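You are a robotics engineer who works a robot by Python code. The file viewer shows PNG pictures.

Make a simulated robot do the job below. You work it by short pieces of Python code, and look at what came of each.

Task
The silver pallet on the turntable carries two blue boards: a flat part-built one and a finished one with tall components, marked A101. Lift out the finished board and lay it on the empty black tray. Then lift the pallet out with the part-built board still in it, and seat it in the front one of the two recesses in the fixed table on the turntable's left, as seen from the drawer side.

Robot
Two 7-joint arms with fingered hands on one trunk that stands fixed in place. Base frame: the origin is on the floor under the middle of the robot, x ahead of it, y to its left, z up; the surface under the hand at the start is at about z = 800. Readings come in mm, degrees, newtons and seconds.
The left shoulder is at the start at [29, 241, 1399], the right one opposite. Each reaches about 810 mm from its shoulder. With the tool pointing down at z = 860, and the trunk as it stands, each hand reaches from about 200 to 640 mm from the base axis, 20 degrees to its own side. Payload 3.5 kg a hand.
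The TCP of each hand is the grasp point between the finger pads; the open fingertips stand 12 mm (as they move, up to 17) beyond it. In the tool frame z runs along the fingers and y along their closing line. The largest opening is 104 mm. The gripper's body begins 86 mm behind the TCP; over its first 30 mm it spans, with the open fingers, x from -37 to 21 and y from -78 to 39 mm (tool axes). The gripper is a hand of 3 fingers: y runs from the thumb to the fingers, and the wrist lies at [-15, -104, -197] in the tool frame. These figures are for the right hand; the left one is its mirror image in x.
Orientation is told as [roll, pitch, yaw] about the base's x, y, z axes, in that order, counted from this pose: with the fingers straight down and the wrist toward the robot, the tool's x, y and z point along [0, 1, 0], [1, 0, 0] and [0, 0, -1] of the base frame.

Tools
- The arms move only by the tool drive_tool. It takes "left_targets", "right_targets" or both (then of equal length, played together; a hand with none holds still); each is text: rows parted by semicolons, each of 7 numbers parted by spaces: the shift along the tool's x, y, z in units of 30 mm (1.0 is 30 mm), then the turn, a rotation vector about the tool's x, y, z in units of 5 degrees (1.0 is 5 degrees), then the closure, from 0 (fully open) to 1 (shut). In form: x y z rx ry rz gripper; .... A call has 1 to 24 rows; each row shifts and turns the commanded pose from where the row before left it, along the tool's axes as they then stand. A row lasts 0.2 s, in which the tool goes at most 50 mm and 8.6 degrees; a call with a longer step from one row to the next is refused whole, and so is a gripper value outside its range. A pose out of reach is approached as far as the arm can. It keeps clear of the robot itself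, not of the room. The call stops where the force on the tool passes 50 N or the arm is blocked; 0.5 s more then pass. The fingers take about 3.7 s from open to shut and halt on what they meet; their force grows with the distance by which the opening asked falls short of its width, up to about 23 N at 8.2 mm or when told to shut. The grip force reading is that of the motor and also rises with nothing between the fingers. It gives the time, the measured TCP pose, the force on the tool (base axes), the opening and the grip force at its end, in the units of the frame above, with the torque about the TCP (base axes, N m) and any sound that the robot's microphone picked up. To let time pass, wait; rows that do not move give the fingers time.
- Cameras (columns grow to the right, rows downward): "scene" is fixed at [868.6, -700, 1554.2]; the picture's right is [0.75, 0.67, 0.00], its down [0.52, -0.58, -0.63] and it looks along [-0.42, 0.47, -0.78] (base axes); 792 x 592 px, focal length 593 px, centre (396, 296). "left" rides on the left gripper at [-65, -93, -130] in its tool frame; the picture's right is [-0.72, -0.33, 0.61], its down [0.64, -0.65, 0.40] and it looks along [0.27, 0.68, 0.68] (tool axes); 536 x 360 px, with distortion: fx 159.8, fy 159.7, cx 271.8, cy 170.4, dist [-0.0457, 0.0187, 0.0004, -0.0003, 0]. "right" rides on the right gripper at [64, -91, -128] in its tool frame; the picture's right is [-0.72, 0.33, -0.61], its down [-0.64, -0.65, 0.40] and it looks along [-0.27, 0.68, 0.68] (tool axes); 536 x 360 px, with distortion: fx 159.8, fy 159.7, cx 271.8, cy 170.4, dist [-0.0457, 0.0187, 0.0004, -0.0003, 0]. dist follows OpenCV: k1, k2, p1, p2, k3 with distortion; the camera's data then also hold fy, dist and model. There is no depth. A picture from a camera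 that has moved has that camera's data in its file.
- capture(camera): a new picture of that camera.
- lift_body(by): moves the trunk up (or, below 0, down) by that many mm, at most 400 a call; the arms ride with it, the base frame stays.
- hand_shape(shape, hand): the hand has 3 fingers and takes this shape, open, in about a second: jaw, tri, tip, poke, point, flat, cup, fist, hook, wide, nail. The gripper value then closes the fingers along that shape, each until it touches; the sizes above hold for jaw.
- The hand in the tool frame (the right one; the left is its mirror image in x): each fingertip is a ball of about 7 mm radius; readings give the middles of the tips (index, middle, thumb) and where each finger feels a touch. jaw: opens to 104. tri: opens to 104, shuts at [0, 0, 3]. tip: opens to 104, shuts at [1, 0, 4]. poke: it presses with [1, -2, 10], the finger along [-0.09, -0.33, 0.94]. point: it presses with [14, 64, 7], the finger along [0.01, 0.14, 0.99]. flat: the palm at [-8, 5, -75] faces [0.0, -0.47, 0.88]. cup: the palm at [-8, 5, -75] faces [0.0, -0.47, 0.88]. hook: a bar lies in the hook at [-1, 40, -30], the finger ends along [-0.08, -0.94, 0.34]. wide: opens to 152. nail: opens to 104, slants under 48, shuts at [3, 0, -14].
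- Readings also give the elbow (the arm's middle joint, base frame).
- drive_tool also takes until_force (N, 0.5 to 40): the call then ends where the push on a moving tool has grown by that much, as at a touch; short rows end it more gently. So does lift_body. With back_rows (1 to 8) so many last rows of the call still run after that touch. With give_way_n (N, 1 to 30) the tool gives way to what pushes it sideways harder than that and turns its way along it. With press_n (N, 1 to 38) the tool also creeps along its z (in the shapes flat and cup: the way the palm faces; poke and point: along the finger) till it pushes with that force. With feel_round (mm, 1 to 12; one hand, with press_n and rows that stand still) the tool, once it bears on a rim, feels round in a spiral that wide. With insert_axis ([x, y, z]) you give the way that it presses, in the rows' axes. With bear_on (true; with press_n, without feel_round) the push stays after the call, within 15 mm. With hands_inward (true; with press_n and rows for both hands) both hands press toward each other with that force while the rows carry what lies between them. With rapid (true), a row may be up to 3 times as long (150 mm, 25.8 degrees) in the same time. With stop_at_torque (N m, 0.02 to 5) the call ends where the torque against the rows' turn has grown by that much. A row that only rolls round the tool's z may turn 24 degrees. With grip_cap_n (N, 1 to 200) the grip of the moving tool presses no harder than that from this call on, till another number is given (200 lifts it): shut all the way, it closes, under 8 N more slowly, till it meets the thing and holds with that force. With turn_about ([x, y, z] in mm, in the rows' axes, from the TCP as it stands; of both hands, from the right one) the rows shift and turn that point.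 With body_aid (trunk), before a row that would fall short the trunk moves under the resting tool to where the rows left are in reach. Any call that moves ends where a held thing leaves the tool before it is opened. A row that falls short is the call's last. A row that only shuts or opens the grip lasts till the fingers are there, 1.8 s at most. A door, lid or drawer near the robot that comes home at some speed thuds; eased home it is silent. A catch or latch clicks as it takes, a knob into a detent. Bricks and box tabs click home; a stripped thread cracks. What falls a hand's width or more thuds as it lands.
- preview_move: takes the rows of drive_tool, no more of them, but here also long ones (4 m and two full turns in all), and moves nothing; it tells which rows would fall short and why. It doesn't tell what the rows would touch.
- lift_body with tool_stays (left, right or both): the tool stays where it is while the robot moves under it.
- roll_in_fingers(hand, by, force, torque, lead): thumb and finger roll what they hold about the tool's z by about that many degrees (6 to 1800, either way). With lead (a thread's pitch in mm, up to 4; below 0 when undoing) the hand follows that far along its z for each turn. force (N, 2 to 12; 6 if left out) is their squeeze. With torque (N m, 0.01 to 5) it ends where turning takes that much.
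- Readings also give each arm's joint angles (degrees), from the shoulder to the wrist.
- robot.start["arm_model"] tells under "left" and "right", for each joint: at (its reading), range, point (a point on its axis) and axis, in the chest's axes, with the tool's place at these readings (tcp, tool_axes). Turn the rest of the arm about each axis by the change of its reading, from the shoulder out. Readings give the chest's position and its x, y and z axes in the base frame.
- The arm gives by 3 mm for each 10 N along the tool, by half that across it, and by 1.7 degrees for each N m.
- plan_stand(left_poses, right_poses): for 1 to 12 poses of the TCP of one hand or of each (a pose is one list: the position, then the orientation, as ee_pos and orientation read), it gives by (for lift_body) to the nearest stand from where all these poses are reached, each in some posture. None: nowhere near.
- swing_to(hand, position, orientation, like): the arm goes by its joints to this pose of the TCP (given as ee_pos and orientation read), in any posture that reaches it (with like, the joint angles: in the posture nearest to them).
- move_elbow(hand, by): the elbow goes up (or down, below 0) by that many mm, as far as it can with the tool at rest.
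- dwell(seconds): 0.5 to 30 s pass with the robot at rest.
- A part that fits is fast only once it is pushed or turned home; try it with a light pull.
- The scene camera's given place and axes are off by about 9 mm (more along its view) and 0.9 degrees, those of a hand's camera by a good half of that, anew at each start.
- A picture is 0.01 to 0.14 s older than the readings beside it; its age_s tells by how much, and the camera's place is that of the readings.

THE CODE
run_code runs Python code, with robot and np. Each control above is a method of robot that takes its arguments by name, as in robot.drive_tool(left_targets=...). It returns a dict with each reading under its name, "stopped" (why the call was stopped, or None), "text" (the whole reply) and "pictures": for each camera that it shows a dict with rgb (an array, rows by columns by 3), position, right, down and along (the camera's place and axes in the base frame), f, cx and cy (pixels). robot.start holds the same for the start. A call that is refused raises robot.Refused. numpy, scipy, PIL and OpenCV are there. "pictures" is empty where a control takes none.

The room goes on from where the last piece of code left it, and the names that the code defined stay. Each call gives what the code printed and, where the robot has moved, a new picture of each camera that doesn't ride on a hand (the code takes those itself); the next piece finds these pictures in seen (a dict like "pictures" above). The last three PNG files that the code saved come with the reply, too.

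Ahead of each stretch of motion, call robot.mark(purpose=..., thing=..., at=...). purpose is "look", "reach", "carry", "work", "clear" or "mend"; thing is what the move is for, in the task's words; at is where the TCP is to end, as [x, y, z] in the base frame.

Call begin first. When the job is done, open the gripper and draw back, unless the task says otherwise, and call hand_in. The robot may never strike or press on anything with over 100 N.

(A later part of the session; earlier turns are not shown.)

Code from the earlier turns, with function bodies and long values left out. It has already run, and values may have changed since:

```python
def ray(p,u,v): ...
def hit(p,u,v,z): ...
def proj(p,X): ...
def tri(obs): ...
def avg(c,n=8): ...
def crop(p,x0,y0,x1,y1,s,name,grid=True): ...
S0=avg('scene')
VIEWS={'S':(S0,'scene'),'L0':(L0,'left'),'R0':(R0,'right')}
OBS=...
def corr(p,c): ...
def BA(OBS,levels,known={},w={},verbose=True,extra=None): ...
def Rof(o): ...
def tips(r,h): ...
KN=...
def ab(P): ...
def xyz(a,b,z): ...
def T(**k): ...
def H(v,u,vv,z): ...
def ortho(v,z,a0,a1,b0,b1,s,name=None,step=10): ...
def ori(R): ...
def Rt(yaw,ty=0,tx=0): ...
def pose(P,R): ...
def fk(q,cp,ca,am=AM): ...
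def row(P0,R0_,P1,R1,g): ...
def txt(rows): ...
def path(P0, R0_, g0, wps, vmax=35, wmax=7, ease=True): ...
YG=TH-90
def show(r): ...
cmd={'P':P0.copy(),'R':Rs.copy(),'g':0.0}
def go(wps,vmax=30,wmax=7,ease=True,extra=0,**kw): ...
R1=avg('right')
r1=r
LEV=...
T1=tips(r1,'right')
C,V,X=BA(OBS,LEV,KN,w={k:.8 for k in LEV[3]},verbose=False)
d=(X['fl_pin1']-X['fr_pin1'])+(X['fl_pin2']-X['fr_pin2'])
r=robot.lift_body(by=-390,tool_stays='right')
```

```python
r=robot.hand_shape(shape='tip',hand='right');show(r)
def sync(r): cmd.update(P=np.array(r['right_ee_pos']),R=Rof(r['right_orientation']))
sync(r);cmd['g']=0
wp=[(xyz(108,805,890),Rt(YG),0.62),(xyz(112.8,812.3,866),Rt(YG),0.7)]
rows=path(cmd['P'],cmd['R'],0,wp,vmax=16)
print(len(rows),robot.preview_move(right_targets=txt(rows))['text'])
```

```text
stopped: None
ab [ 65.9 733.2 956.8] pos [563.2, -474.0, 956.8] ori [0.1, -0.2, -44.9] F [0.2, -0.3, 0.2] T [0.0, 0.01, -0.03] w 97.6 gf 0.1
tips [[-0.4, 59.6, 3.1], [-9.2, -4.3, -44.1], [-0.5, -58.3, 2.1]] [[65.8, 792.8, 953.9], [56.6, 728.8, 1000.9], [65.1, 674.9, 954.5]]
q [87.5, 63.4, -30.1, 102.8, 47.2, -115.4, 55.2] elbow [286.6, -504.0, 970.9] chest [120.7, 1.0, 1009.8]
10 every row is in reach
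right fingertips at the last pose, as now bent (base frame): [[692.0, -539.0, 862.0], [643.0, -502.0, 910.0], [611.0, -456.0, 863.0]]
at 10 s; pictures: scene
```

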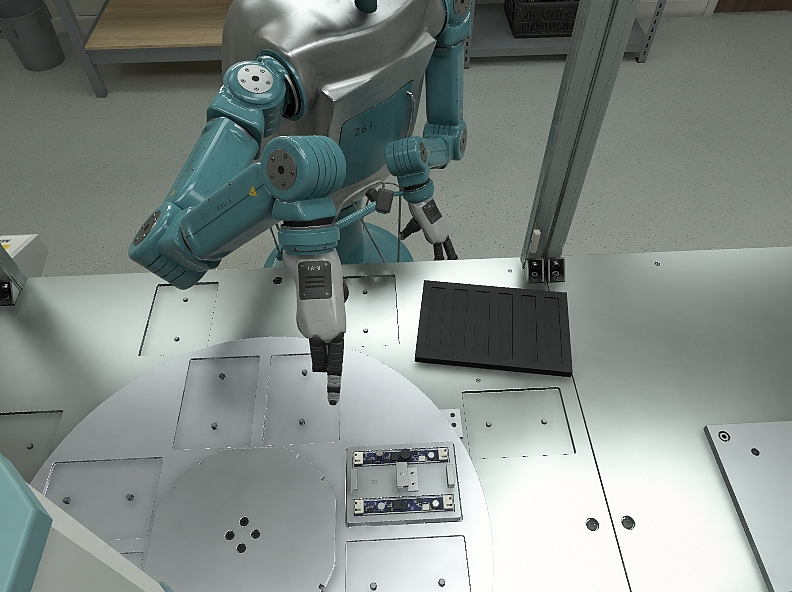

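```python
R2=avg('right');S2=avg('scene');r2=r
r=go(wp,vmax=15)
R3=avg('right');S3=avg('scene');r3=r
for k,p,c in [('R2',R2,'right'),('S2',S2,'scene'),('R3',R3,'right'),('S3',S3,'scene')]: VIEWS[k]=(p,c);V[k]=corr(p,C[c])
crop(R3,150,110,310,250,8,'a.png');crop(S3,335,400,475,535,8,'b.png')
print(proj(V['R3'],xyz(113.6,812.3,843.4)),proj(V['R3'],tips(r3,'right')),proj(V['S3'],tips(r3,'right')),proj(V['S2'],tips(r2,'right')))
crop(S2,310,370,360,415,14,'c.png')
```

```text
stopped: None
ab [111.5 813.7 865.2] pos [652.3, -499.0, 865.2] ori [0.1, 0.1, -45.4] F [0.0, -0.5, 0.4] T [0.03, 0.0, 0.0] w 30.8 gf 0.1
tips [[0.3, 17.7, 2.8], [-8.7, -3.9, -48.0], [1.2, -19.2, 2.6]] [[111.8, 831.4, 862.4], [102.7, 809.8, 913.2], [112.8, 794.5, 862.6]]
q [86.3, 56.5, -42.1, 82.4, 40.0, -94.8, 53.2] elbow [319.3, -480.0, 949.4] chest [120.5, 1.1, 1010.3]
right joints allow a turn about the tool's z of [70.0, -90.0]
[253.13986985 201.54280602] [[268.70351228 186.05256643]
 [300.3509058  190.21259523]
 [256.55475859 210.21983556]] [[377.59674893 460.47059727]
 [368.10563397 426.18142127]
 [377.58333076 432.49475492]] [[334.02320979 398.09686546]
 [323.30969063 329.08317938]
 [335.03329008 315.04872437]]
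at 13 s; pictures: scene, a.png, b.png, c.png
```

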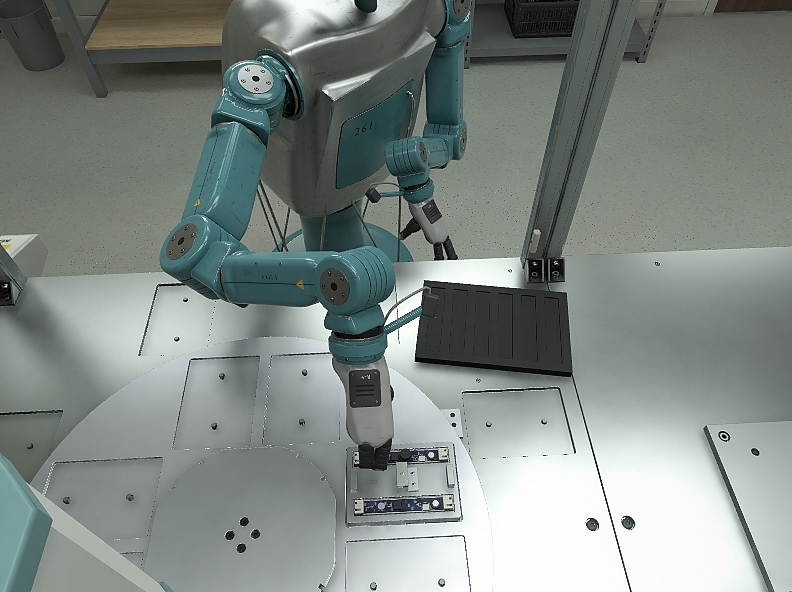

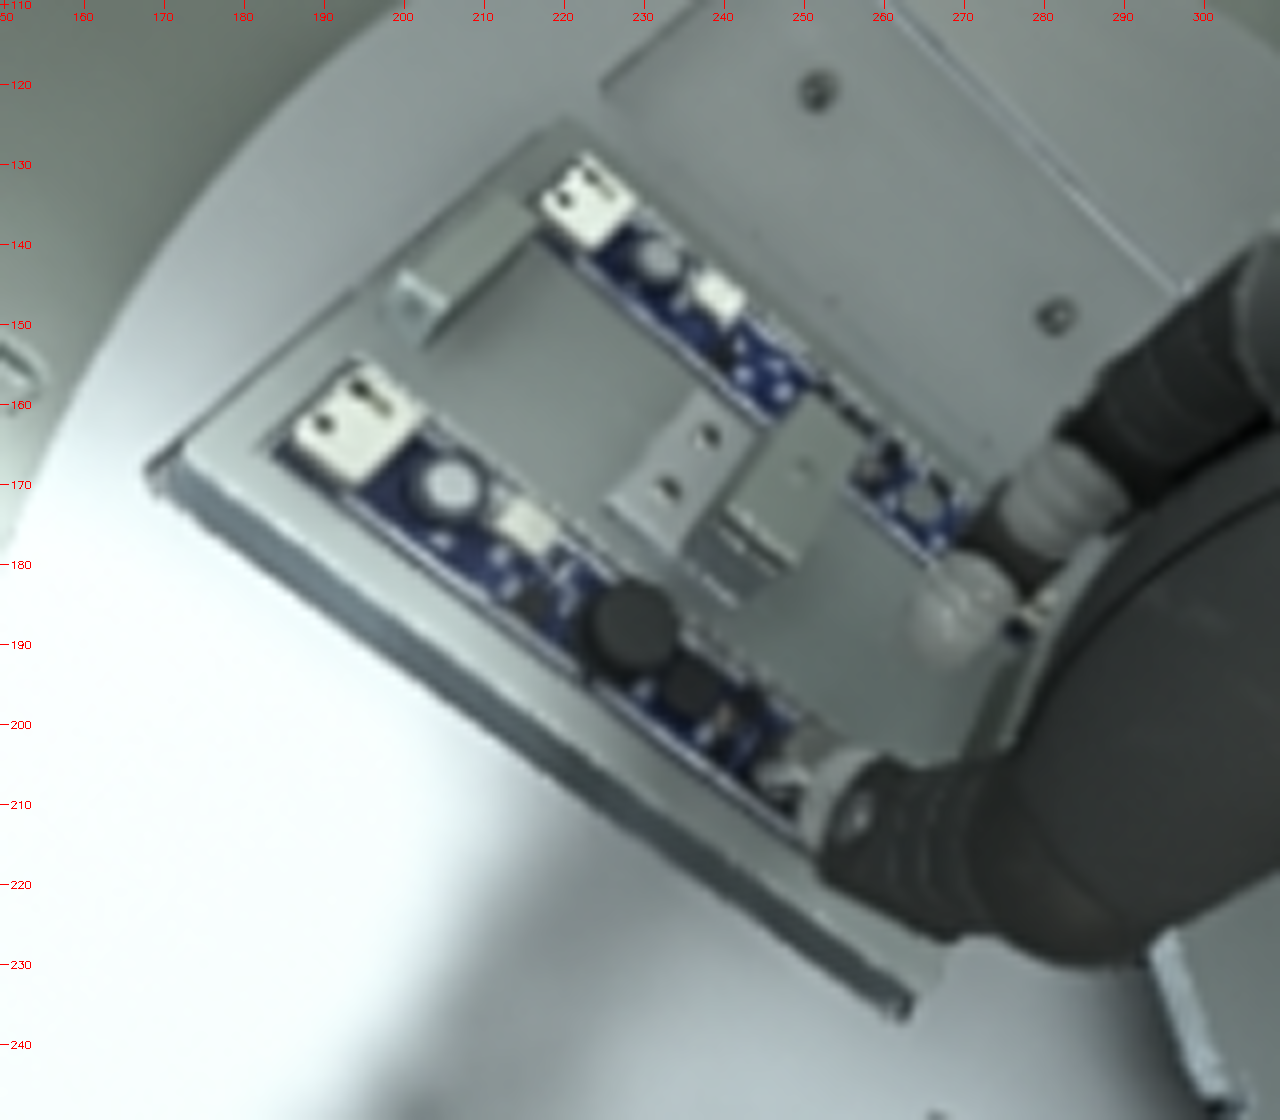

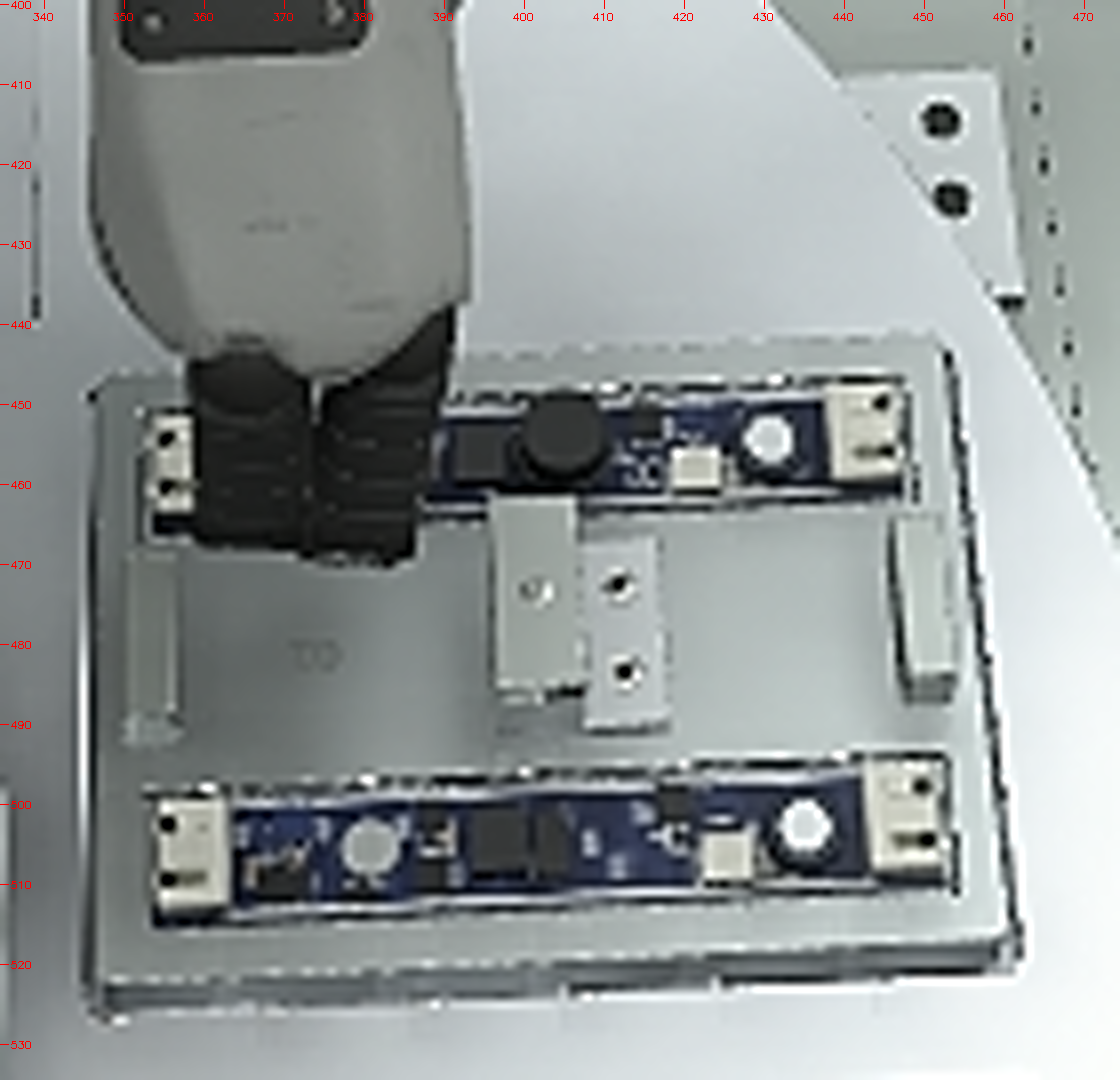

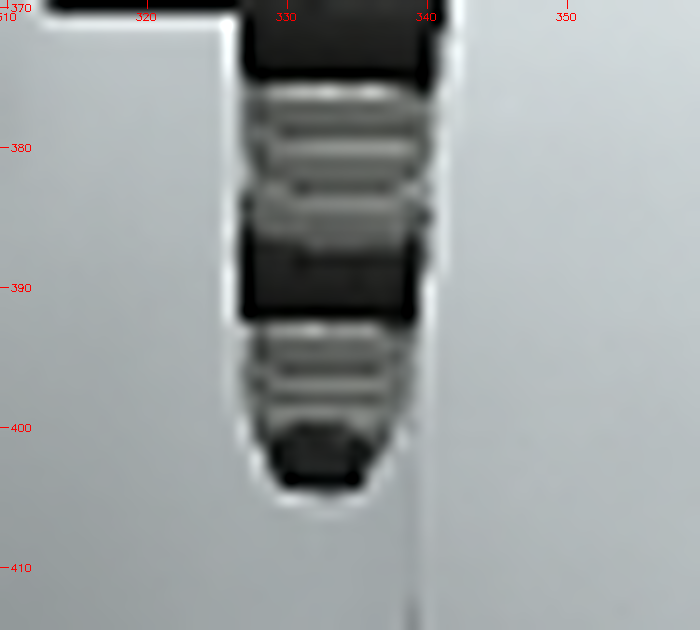

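```python
OBS['tt3']['R3']=(251.7,120.7);OBS['tt4']['R3']=(281.5,148.8)
OBS['htop']={'S':(401.7,473.2),'L0':(397,27.3),'R1':(225.7,145.3),'R3':(250,168.2)}
OBS['bigcap']={'S':(405.3,453),'L0':(394,41),'R1':(210.7,157.4),'R3':(228.9,187.3)}
OBS['smallcap']={'S':(379,452),'R1':(225.5,167.3),'R3':(251.3,202.3)}
OBS['sbh1']={'S':(412,472.6),'R1':(214.6,147.6),'R3':(233.1,170.6)}
OBS['sbh2']={'S':(412.8,483.6),'R1':(218.5,143.8),'R3':(238.1,164)}
OBS['ch1']={'S':(444.8,449.8),'R1':(185.5,140),'R3':(189.8,162.4)}
OBS['ch2']={'S':(445.4,455.8),'R3':(194.5,157.9)}
OBS['ch3']={'S':(449.7,497.7),'R3':(220.1,134.4)}
OBS['ch4']={'S':(450.5,504.4),'R3':(223.4,131.5)}
OBS['disc']={'S':(430.5,454.3),'R1':(195.7,145.6),'R3':(206,170.2)}
OBS['disc2']={'S':(435,502.5),'R3':(232,142)}
OBS['pad2']={'S':(380.8,505.3),'R3':(264.8,172)}
KN['s2i']=(tips(r2,'right')[0],'S',(332.9,398.3),.6);KN['R3i']=(tips(r3,'right')[0],'R3',(268.7,187),1)
C,V,X=BA(OBS,LEV,KN,w={k:.8 for k in LEV[3]},verbose=False)
print(C)
for n in X: print(n,ab(X[n]).round(1),{v:(proj(V[v],X[n])-uv).round(1).tolist() for v,uv in OBS[n].items()})
for n,(Xk,v,uv,s_) in KN.items(): print(n,(proj(V[v],Xk)-uv).round(1))
ortho('R3',829,50,220,770,910,7,'a.png');ortho('S',829,50,220,770,910,7,'b.png');
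```

```text
{'scene': array([ 6.20176581e+00,  9.19096943e+00, -1.30875665e+01, -7.32985034e-01,
       -7.24293611e-01, -1.14473796e-02]), 'left': array([-5.04405637,  4.27459437, -9.6895776 , -0.28213891,  0.17438626,
       -0.11076827]), 'right': array([  5.4227724 ,   1.20872683, -16.28959492,  -0.19156801,
        -0.11224309,  -0.17857655])}
fl_pin1 [ 96.8 509.2 793.8] {'S': [0.1, -0.1], 'L0': [0.2, -0.0], 'R0': [0.1, -0.1]}
fl_pin2 [ 96.9 586.7 793.9] {'S': [0.1, -0.2], 'L0': [0.5, 0.2], 'R0': [-0.0, -0.1], 'R1': [0.0, -0.1]}
t_pin_in [267.  755.8 794. ] {'S': [-0.1, 0.2], 'L0': [-0.2, 0.1], 'R0': [0.1, -0.2], 'R1': [-0.1, 0.1]}
t_pin_out [345.2 755.6 793.8] {'S': [-0.2, 0.0], 'L0': [-0.2, 0.1], 'R0': [0.1, -0.3], 'R1': [0.0, -0.0]}
br1 [217.1 745.1 805. ] {'S': [0.1, 0.0], 'L0': [0.0, -0.1], 'R0': [-0.1, -0.2], 'R1': [0.1, 0.1]}
br2 [217.  760.2 805.3] {'S': [-0.0, 0.0], 'L0': [-0.2, -0.2], 'R0': [-0.0, -0.0], 'R1': [-0.0, 0.1]}
sa [376.4 900.1 798.3] {'S': [0.0, -0.0], 'L0': [-0.2, -0.1], 'R0': [0.3, -0.0], 'R1': [-0.1, 0.2]}
sb [421.4 900.2 798.2] {'S': [-0.0, -0.0], 'L0': [0.1, 0.2], 'R0': [0.2, -0.1], 'R1': [0.0, -0.1]}
tt1 [  8.8 674.7 819.5] {'S': [0.0, 0.1], 'L0': [0.1, -0.0], 'R0': [0.1, -0.0], 'R1': [-0.2, 0.0]}
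tt2 [  8.6 752.7 819.6] {'S': [-0.4, 0.0], 'L0': [-0.2, 0.1], 'R0': [0.1, -0.1]}
fs [-49.  480.4 798.3] {'S': [0.1, -0.0], 'R0': [0.1, 0.1]}
fr_pin1 [-198.7  510.   793.8] {'S': [-0.0, -0.1], 'R0': [0.0, -0.0]}
fr_pin2 [-198.5  588.   793.9] {'S': [0.0, 0.1], 'R0': [-0.1, 0.0]}
tray_fr [193.6 503.9 811.7] {'S': [-0.5, 0.1], 'L0': [-0.8, 0.0], 'R0': [-0.0, -0.0]}
tray_fl [420.6 542.5 811.7] {'S': [-0.5, 0.3], 'L0': [-0.7, 0.0], 'R0': [0.1, -0.9]}
tray_bl [396.1 689.2 811.7] {'S': [0.0, -0.0], 'L0': [-0.3, 0.0], 'R0': [0.0, 0.4]}
tray_br [170.2 651.  811.7] {'S': [0.1, 0.0], 'L0': [0.6, -0.1], 'R0': [0.2, 0.3], 'R1': [-0.2, -0.1]}
tt3 [181.  962.6 819.2] {'S': [0.1, -0.1], 'L0': [-0.0, -0.1], 'R1': [0.2, 0.0], 'R3': [0.1, -0.2]}
tt4 [102.5 962.8 819.4] {'S': [0.2, -0.0], 'L0': [0.1, -0.1], 'R1': [0.1, 0.1], 'R3': [0.1, -0.0]}
ss [342.1 479.6 798.2] {'S': [0.1, -0.0], 'L0': [0.5, -0.1], 'R0': [-0.1, -0.1]}
tt5 [-109.9  675.1  819.5] {'S': [0.0, 0.1], 'R1': [-0.0, 0.1]}
tt6 [-109.4  753.6  819.7] {'S': [-0.0, 0.2], 'R1': [-0.2, 0.2]}
ss2 [260.9 687.7 798.3] {'S': [-0.0, 0.0], 'R1': [-0.0, -0.0]}
rec_fr [235.5 705.6 798.3] {'S': [-0.1, 0.1], 'R1': [-0.1, -0.1]}
rec_bl [377.1 807.3 798.4] {'S': [-0.0, 0.1], 'R1': [-0.1, 0.1]}
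htop [141.4 844.4 851.3] {'S': [0.0, 0.0], 'L0': [0.0, -0.0], 'R1': [-0.3, 1.0], 'R3': [0.2, -0.2]}
bigcap [147.4 812.2 836.9] {'S': [-0.2, -0.0], 'L0': [-0.0, 0.1], 'R1': [-0.3, 0.2], 'R3': [0.1, -0.3]}
smallcap [114.5 811.7 842.1] {'S': [0.4, 0.0], 'R1': [-0.1, 0.8], 'R3': [0.4, -0.0]}
sbh1 [154.8 837.3 833.8] {'S': [0.1, -0.0], 'R1': [-0.2, 0.6], 'R3': [0.2, -0.2]}
sbh2 [154.8 851.4 833.6] {'S': [-0.0, -0.0], 'R1': [-0.1, 0.6], 'R3': [0.1, -0.3]}
ch1 [199.  808.8 833.2] {'S': [0.0, -0.0], 'R1': [-0.3, 0.5], 'R3': [0.2, -0.2]}
ch2 [199.  816.8 833. ] {'S': [0.1, -0.0], 'R3': [0.0, 0.0]}
ch3 [199. 871. 833.] {'S': [-0.0, 0.0], 'R3': [-0.0, -0.0]}
ch4 [199.  879.3 833.1] {'S': [-0.1, 0.0], 'R3': [-0.1, -0.1]}
disc [180.3 813.8 832.8] {'S': [0.2, -0.0], 'R1': [-0.0, 0.6], 'R3': [0.1, -0.1]}
disc2 [180.5 875.7 832.2] {'S': [-0.1, 0.0], 'R3': [-0.1, -0.1]}
pad2 [114.1 875.3 830.3] {'S': [-0.0, -0.0], 'R3': [-0.0, -0.0]}
li [-0.2  0.2]
lm [ 0.2 -0.2]
lt [ 0.7 -0. ]
ri [-1.4 -0.2]
rm [-0.4 -0. ]
rt [-0.3 -0.5]
Li [-0.1  0.2]
Lm [-0.2  0.3]
Lt [-0.9 -2.6]
Rt [-0.  -3.4]
R1i [-0.2  1.5]
R1m [-0.4  1.1]
s2i [ 0.5 -0.2]
R3i [-0.1 -0.4]
at 13 s; pictures: a.png, b.png
```

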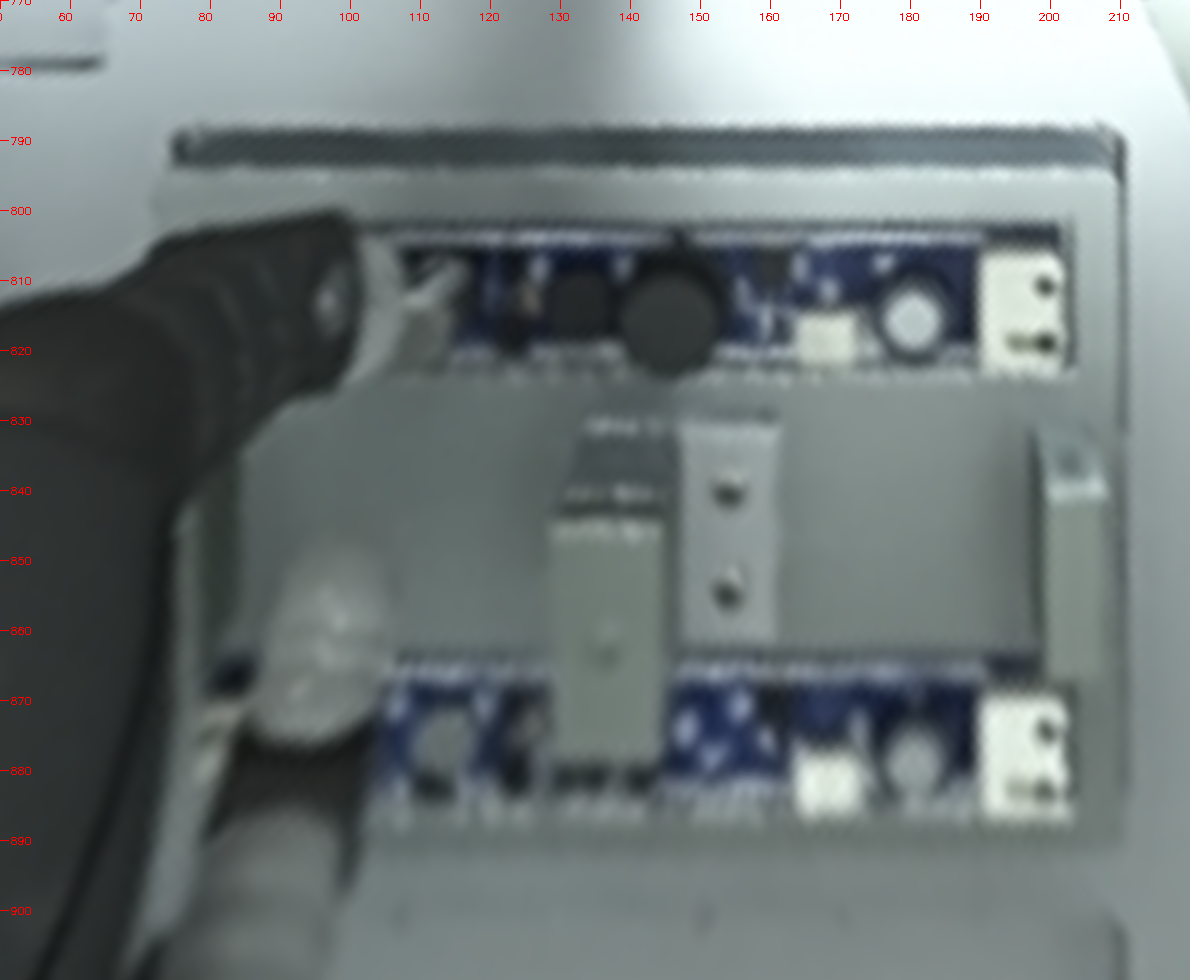

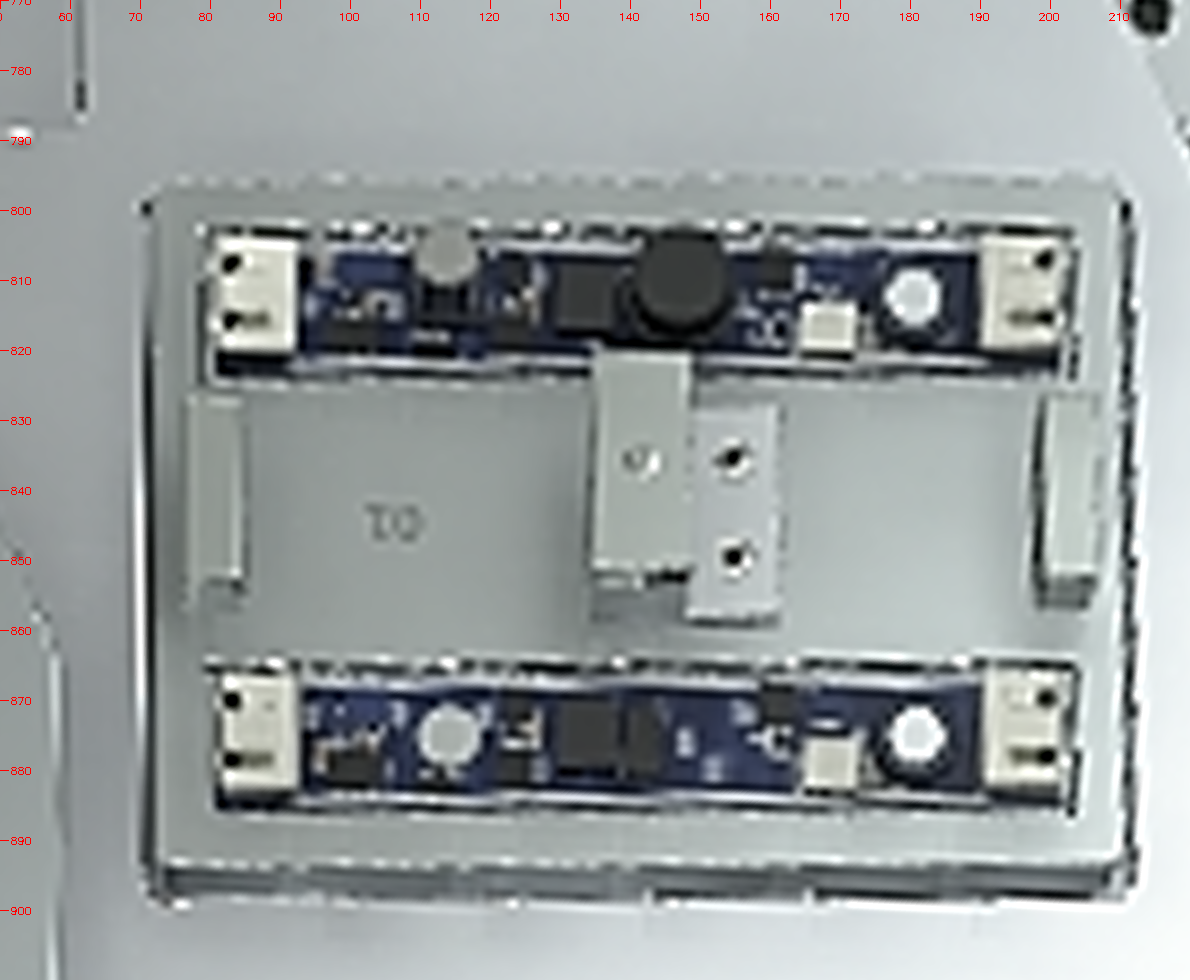

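```python
sync(r3)
r=go([(xyz(113.3,812.7,841),Rt(YG),0.7)],vmax=5,ease=False,until_force=3)
R4=avg('right');r4=r;VIEWS['R4']=(R4,'right');V['R4']=corr(R4,C['right'])
crop(R4,200,140,310,250,10,'a.png')
print(proj(V['R4'],xyz(114.1,812.2,842.5)),proj(V['R4'],X['bigcap']),proj(V['R4'],tips(r4,'right')))
```

```text
stopped: None
ab [114.8 811.8 842.1] pos [653.3, -495.4, 842.1] ori [0.1, -0.1, -45.2] F [0.4, 0.0, 2.4] T [-0.04, -0.05, -0.02] w 32.7 gf 0.1
tips [[0.4, 21.6, 4.7], [-8.7, -3.9, -47.1], [0.2, -24.0, 3.0]] [[115.2, 833.4, 837.4], [106.0, 807.8, 889.2], [115.0, 787.8, 839.1]]
q [82.8, 56.8, -42.1, 83.5, 39.4, -92.4, 55.1] elbow [308.3, -480.4, 942.0] chest [120.4, 1.1, 1010.4]
right_touch [[3.2, 24.2, 12.1], None, None]
right joints allow a turn about the tool's z of [70.0, -90.0]
[265.38540568 197.62885598] [240.5794043  181.23854538] [[268.39403364 185.25288626]
 [299.17205762 192.03911922]
 [254.69820919 215.81708457]]
at 14 s; pictures: scene, a.png
```

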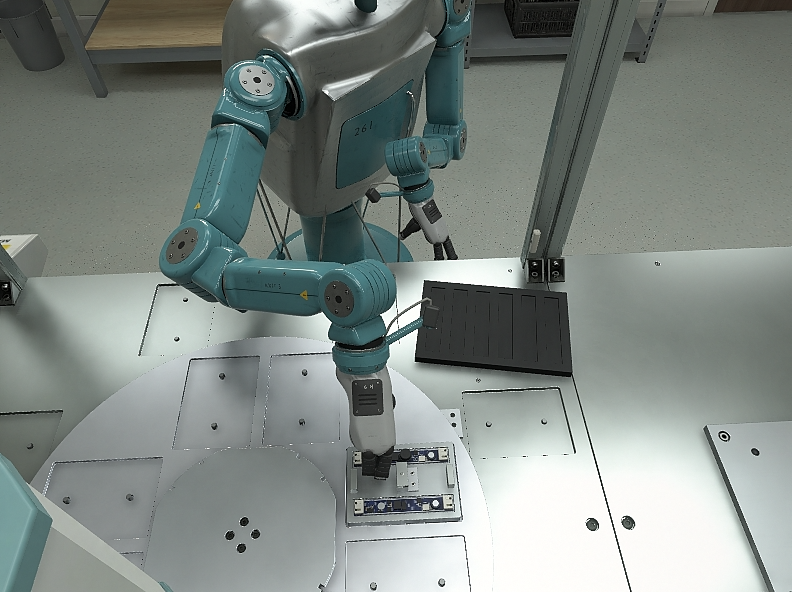

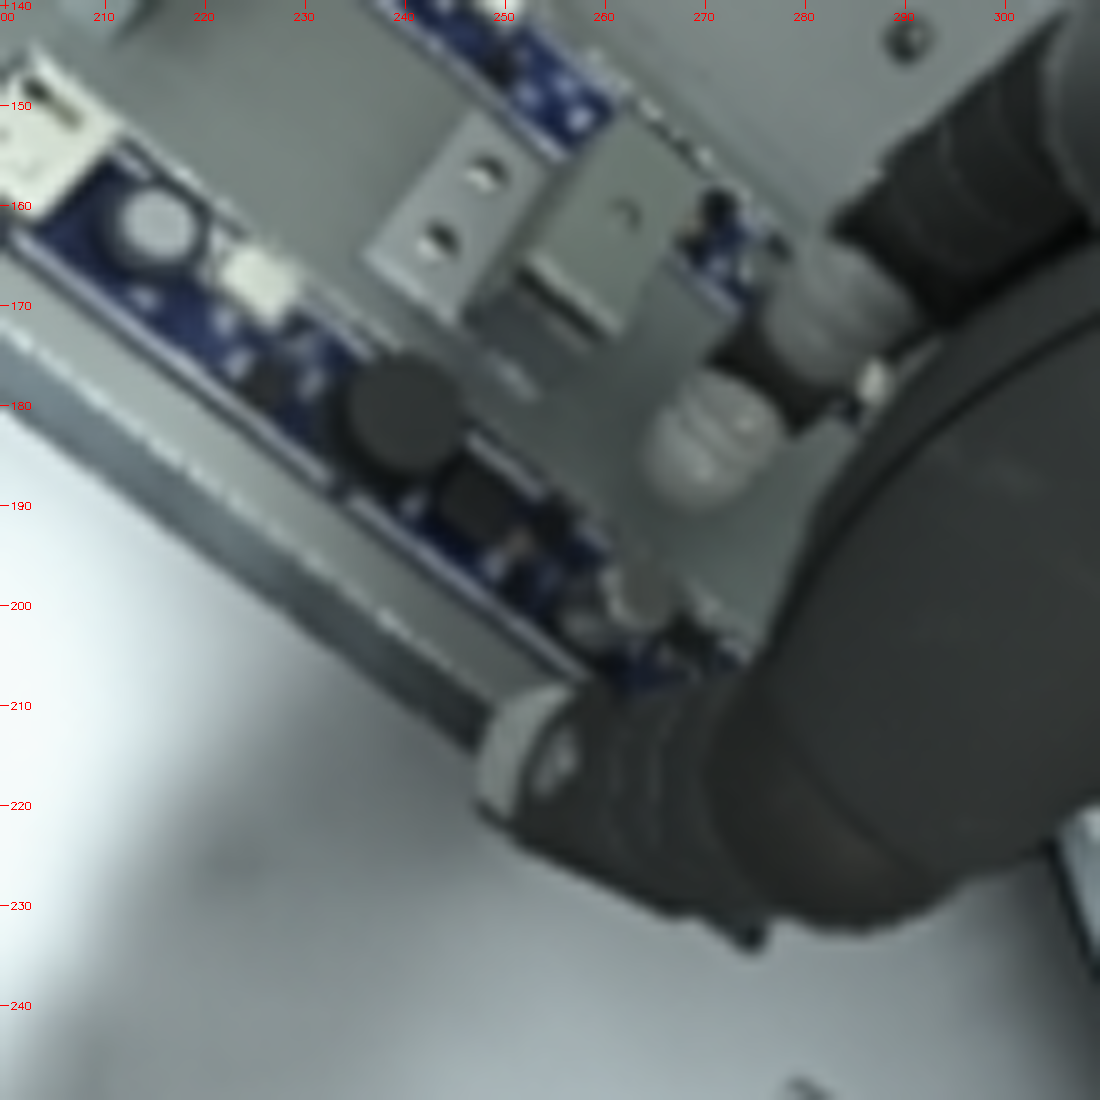

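```python
print(T(S=(379,452),R4=(263.8,199)),T(S=(379,452),R3=(251.3,202.3)),T(S=(405.3,453),R4=(240.3,180.5)),T(S=(401.7,473.2),R4=(261.8,161.2)),T(S=(412,472.6),R4=(243.3,163.9)),T(S=(430.5,454.3),R4=(215.3,162)))
q=dict(R4);q['rgb']=np.clip((R4['rgb'].astype(float)-20)*2.2,0,255).astype(np.uint8)
crop(q,245,175,285,220,24,'a.png')
crop(S0,365,440,415,470,24,'b.png')
```

```text
(array([114.1, 810.8, 840.3]), [[0.1, 0.0], [0.1, 0.1]]) (array([114.4, 811.5, 841.6]), [[0.3, 0.1], [0.2, 0.2]]) (array([147.9, 812.5, 837.2]), [[0.2, 0.0], [0.2, 0.2]]) (array([141.7, 844.2, 850.6]), [[0.3, 0.0], [0.2, 0.2]]) (array([155.1, 837.1, 833.1]), [[0.3, 0.0], [0.2, 0.2]]) (array([180.7, 813.8, 832.7]), [[0.5, -0.0], [0.5, 0.4]])
at 14 s; pictures: a.png, b.png
```

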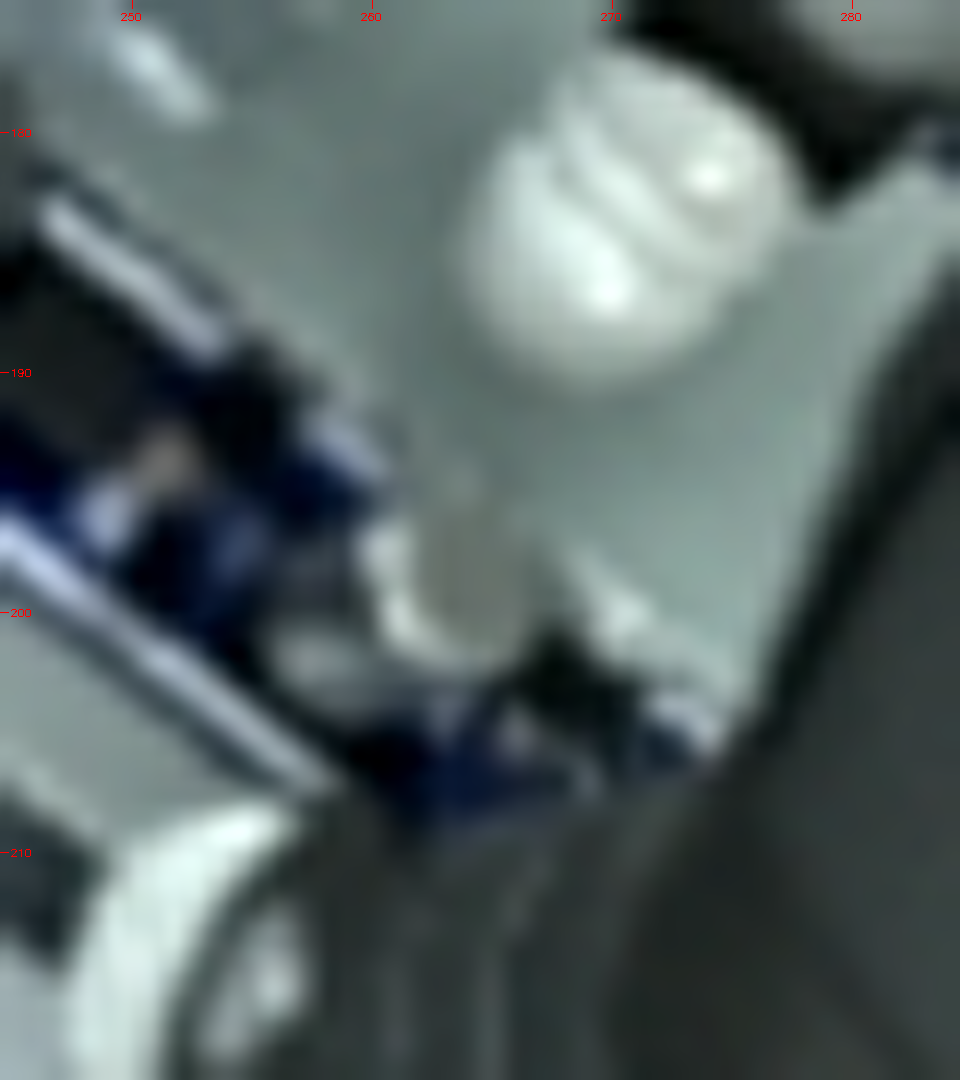

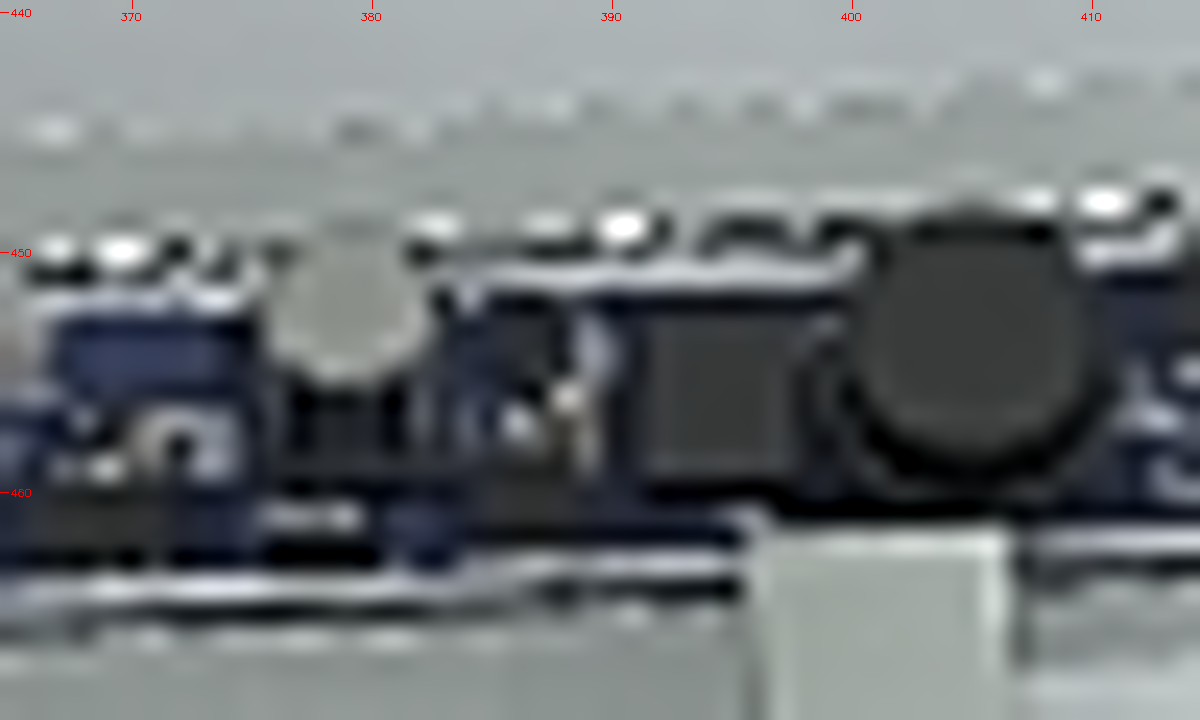

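```python
def rel(da,db,dz,g,n=1,R=None):
    R=cmd['R'] if R is None else R
    return [np.r_[R.T@xyz(da,db,dz)/30/n,0,0,0,g]]*n
rows=rel(-1.3,-0.3,0.7,0.8)+rel(0,0,0,1.0)+rel(0,0,0,1.0,2)
r=robot.drive_tool(right_targets=txt(rows),grip_cap_n=10);show(r);sync(r);cmd['g']=1
R5=avg('right');r5=r;VIEWS['R5']=(R5,'right');V['R5']=corr(R5,C['right'])
crop(R5,180,130,310,250,9,'a.png')
```

```text
stopped: None
ab [112.4 811.1 842.4] pos [651.1, -496.5, 842.4] ori [0.1, 0.0, -45.4] F [0.8, 0.4, 2.1] T [0.02, -0.01, 0.02] w 4.2 gf 9.8
tips [[1.7, 8.3, 4.2], [-8.8, -3.4, -53.8], [0.0, -10.7, 3.1]] [[114.1, 819.4, 838.2], [103.5, 807.6, 896.2], [112.5, 800.4, 839.3]]
q [82.7, 57.1, -42.0, 83.6, 39.6, -92.5, 55.1] elbow [308.8, -482.7, 941.5] chest [120.3, 1.2, 1010.3]
left_mean force [0.02, 0.11, -0.05]
right_mean force [-0.43, 0.37, 2.18]
right_touch [[1.8, 3.5, 5.2], None, [1.4, -5.3, 3.2]]
right joints allow a turn about the tool's z of [70.0, -90.0]
at 17 s; pictures: scene, a.png
```

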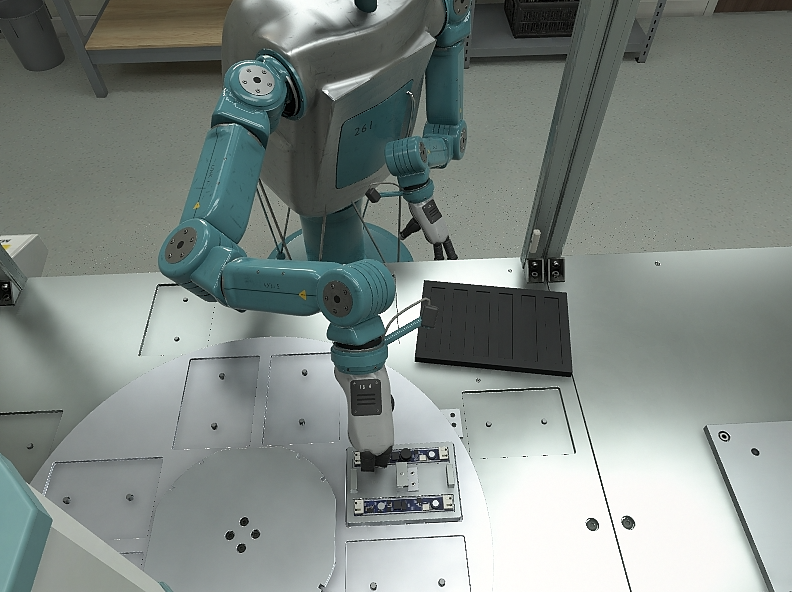

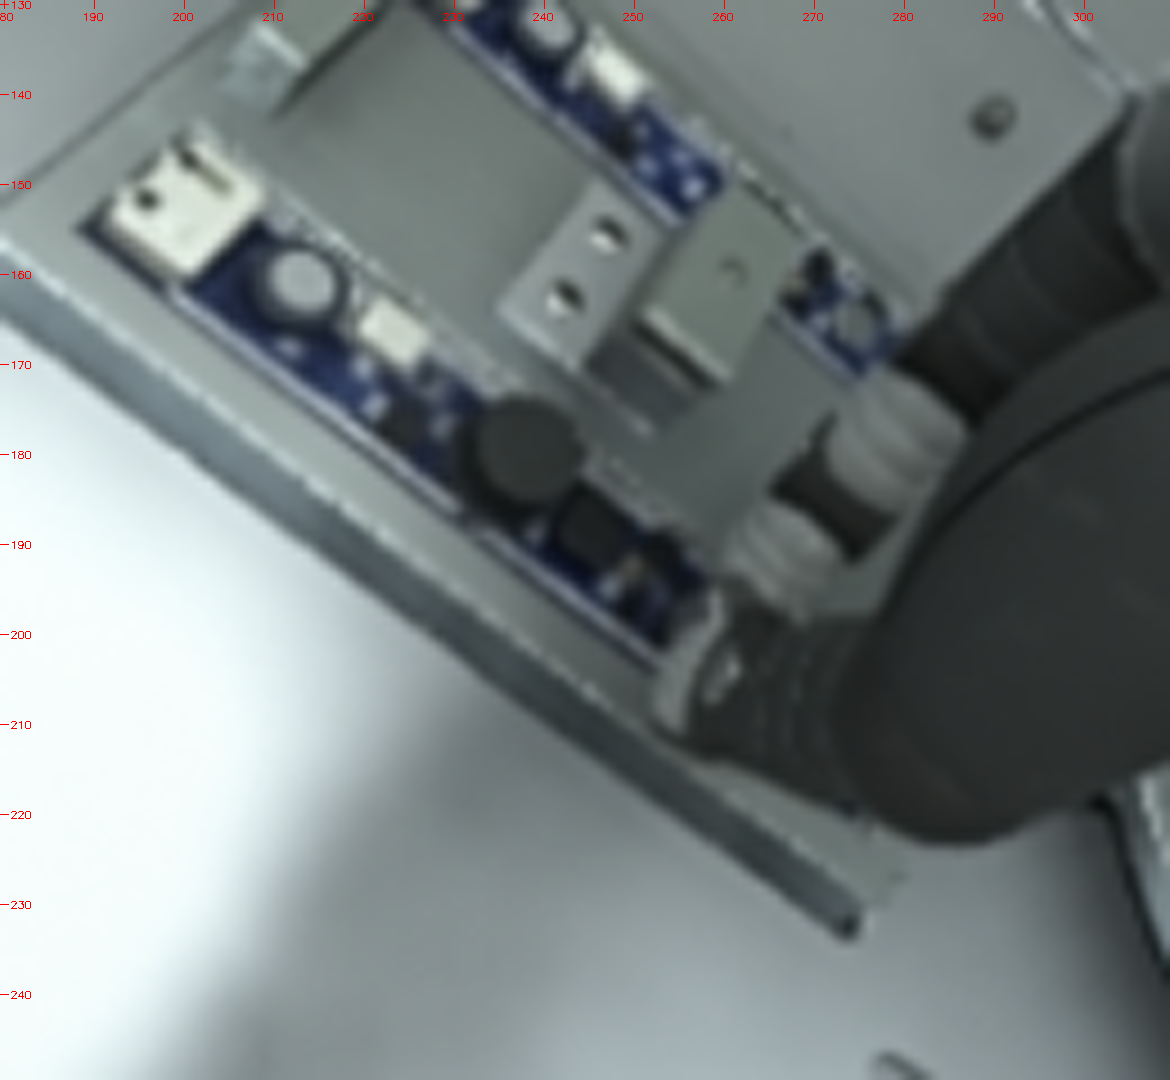

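```python
zt=X['tray_fr'][2]
# slot corners in the scene picture
slots=[[(431,286),(445,287.3),(439.3,351.2),(424.7,349.8)],[(453.3,288),(467.3,289.3),(463.5,353.7),(448.8,352.3)],[(475.6,290),(489.7,291.3),(488.2,356.2),(473,354.7)],[(498.3,292),(512.5,293.3),(512.4,358.7),(497.5,357.2)]]
for s in slots:
    Q=np.array([ab(hit(V['S'],*p,zt)) for p in s]);print(Q.round(1).tolist(),Q.mean(0).round(1))
robot.mark(purpose='carry',thing='finished board A101',at=[float(x) for x in xyz(272,620,825)])
r=go([(cmd['P']+[0,0,36],cmd['R'],1)],vmax=7)
R6=avg('right');S6=avg('scene');r6=r
for k,p,c in [('R6',R6,'right'),('S6',S6,'scene')]: VIEWS[k]=(p,c);V[k]=corr(p,C[c])
crop(R6,170,130,310,250,8,'a.png');crop(S6,335,400,475,535,8,'b.png')
q=V['S'];V['Sb']=dict(q,rgb=np.clip((q['rgb'].astype(float)-15)*4,0,255).astype(np.uint8));ortho('Sb',zt,160,430,490,700,5,'c.png');
```

```text
[[205.4, 517.8, 811.7], [227.8, 521.7, 811.7], [207.6, 643.8, 811.7], [186.0, 640.2, 811.7]] [206.7 580.9 811.7]
[[241.1, 523.9, 811.7], [263.4, 527.7, 811.7], [243.2, 650.1, 811.7], [221.6, 646.5, 811.7]] [242.3 587.  811.7]
[[276.6, 529.9, 811.7], [298.9, 533.7, 811.7], [279.2, 656.3, 811.7], [257.1, 652.5, 811.7]] [278.  593.1 811.7]
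[[312.5, 535.9, 811.7], [334.9, 539.7, 811.7], [314.3, 662.4, 811.7], [292.7, 658.7, 811.7]] [313.6 599.2 811.7]
stopped: None
ab [113.6 810.6 878.1] pos [651.6, -495.3, 878.1] ori [0.2, 0.0, -45.3] F [-0.3, -0.3, -0.7] T [0.0, 0.01, -0.01] w 6.0 gf 3.9
tips [[1.1, 9.0, 3.8], [-8.9, -2.9, -57.0], [0.4, -11.0, 2.3]] [[114.7, 819.6, 874.3], [104.5, 807.6, 935.1], [114.0, 799.6, 875.8]]
q [88.8, 56.6, -43.5, 82.4, 40.9, -96.1, 53.2] elbow [317.0, -482.6, 956.6] chest [120.8, 1.0, 1009.9]
right_touch [[2.5, 4.6, 3.7], None, [2.5, -4.7, 2.8]]
right joints allow a turn about the tool's z of [70.0, -90.0]
at 19 s; pictures: scene, a.png, b.png, c.png
```

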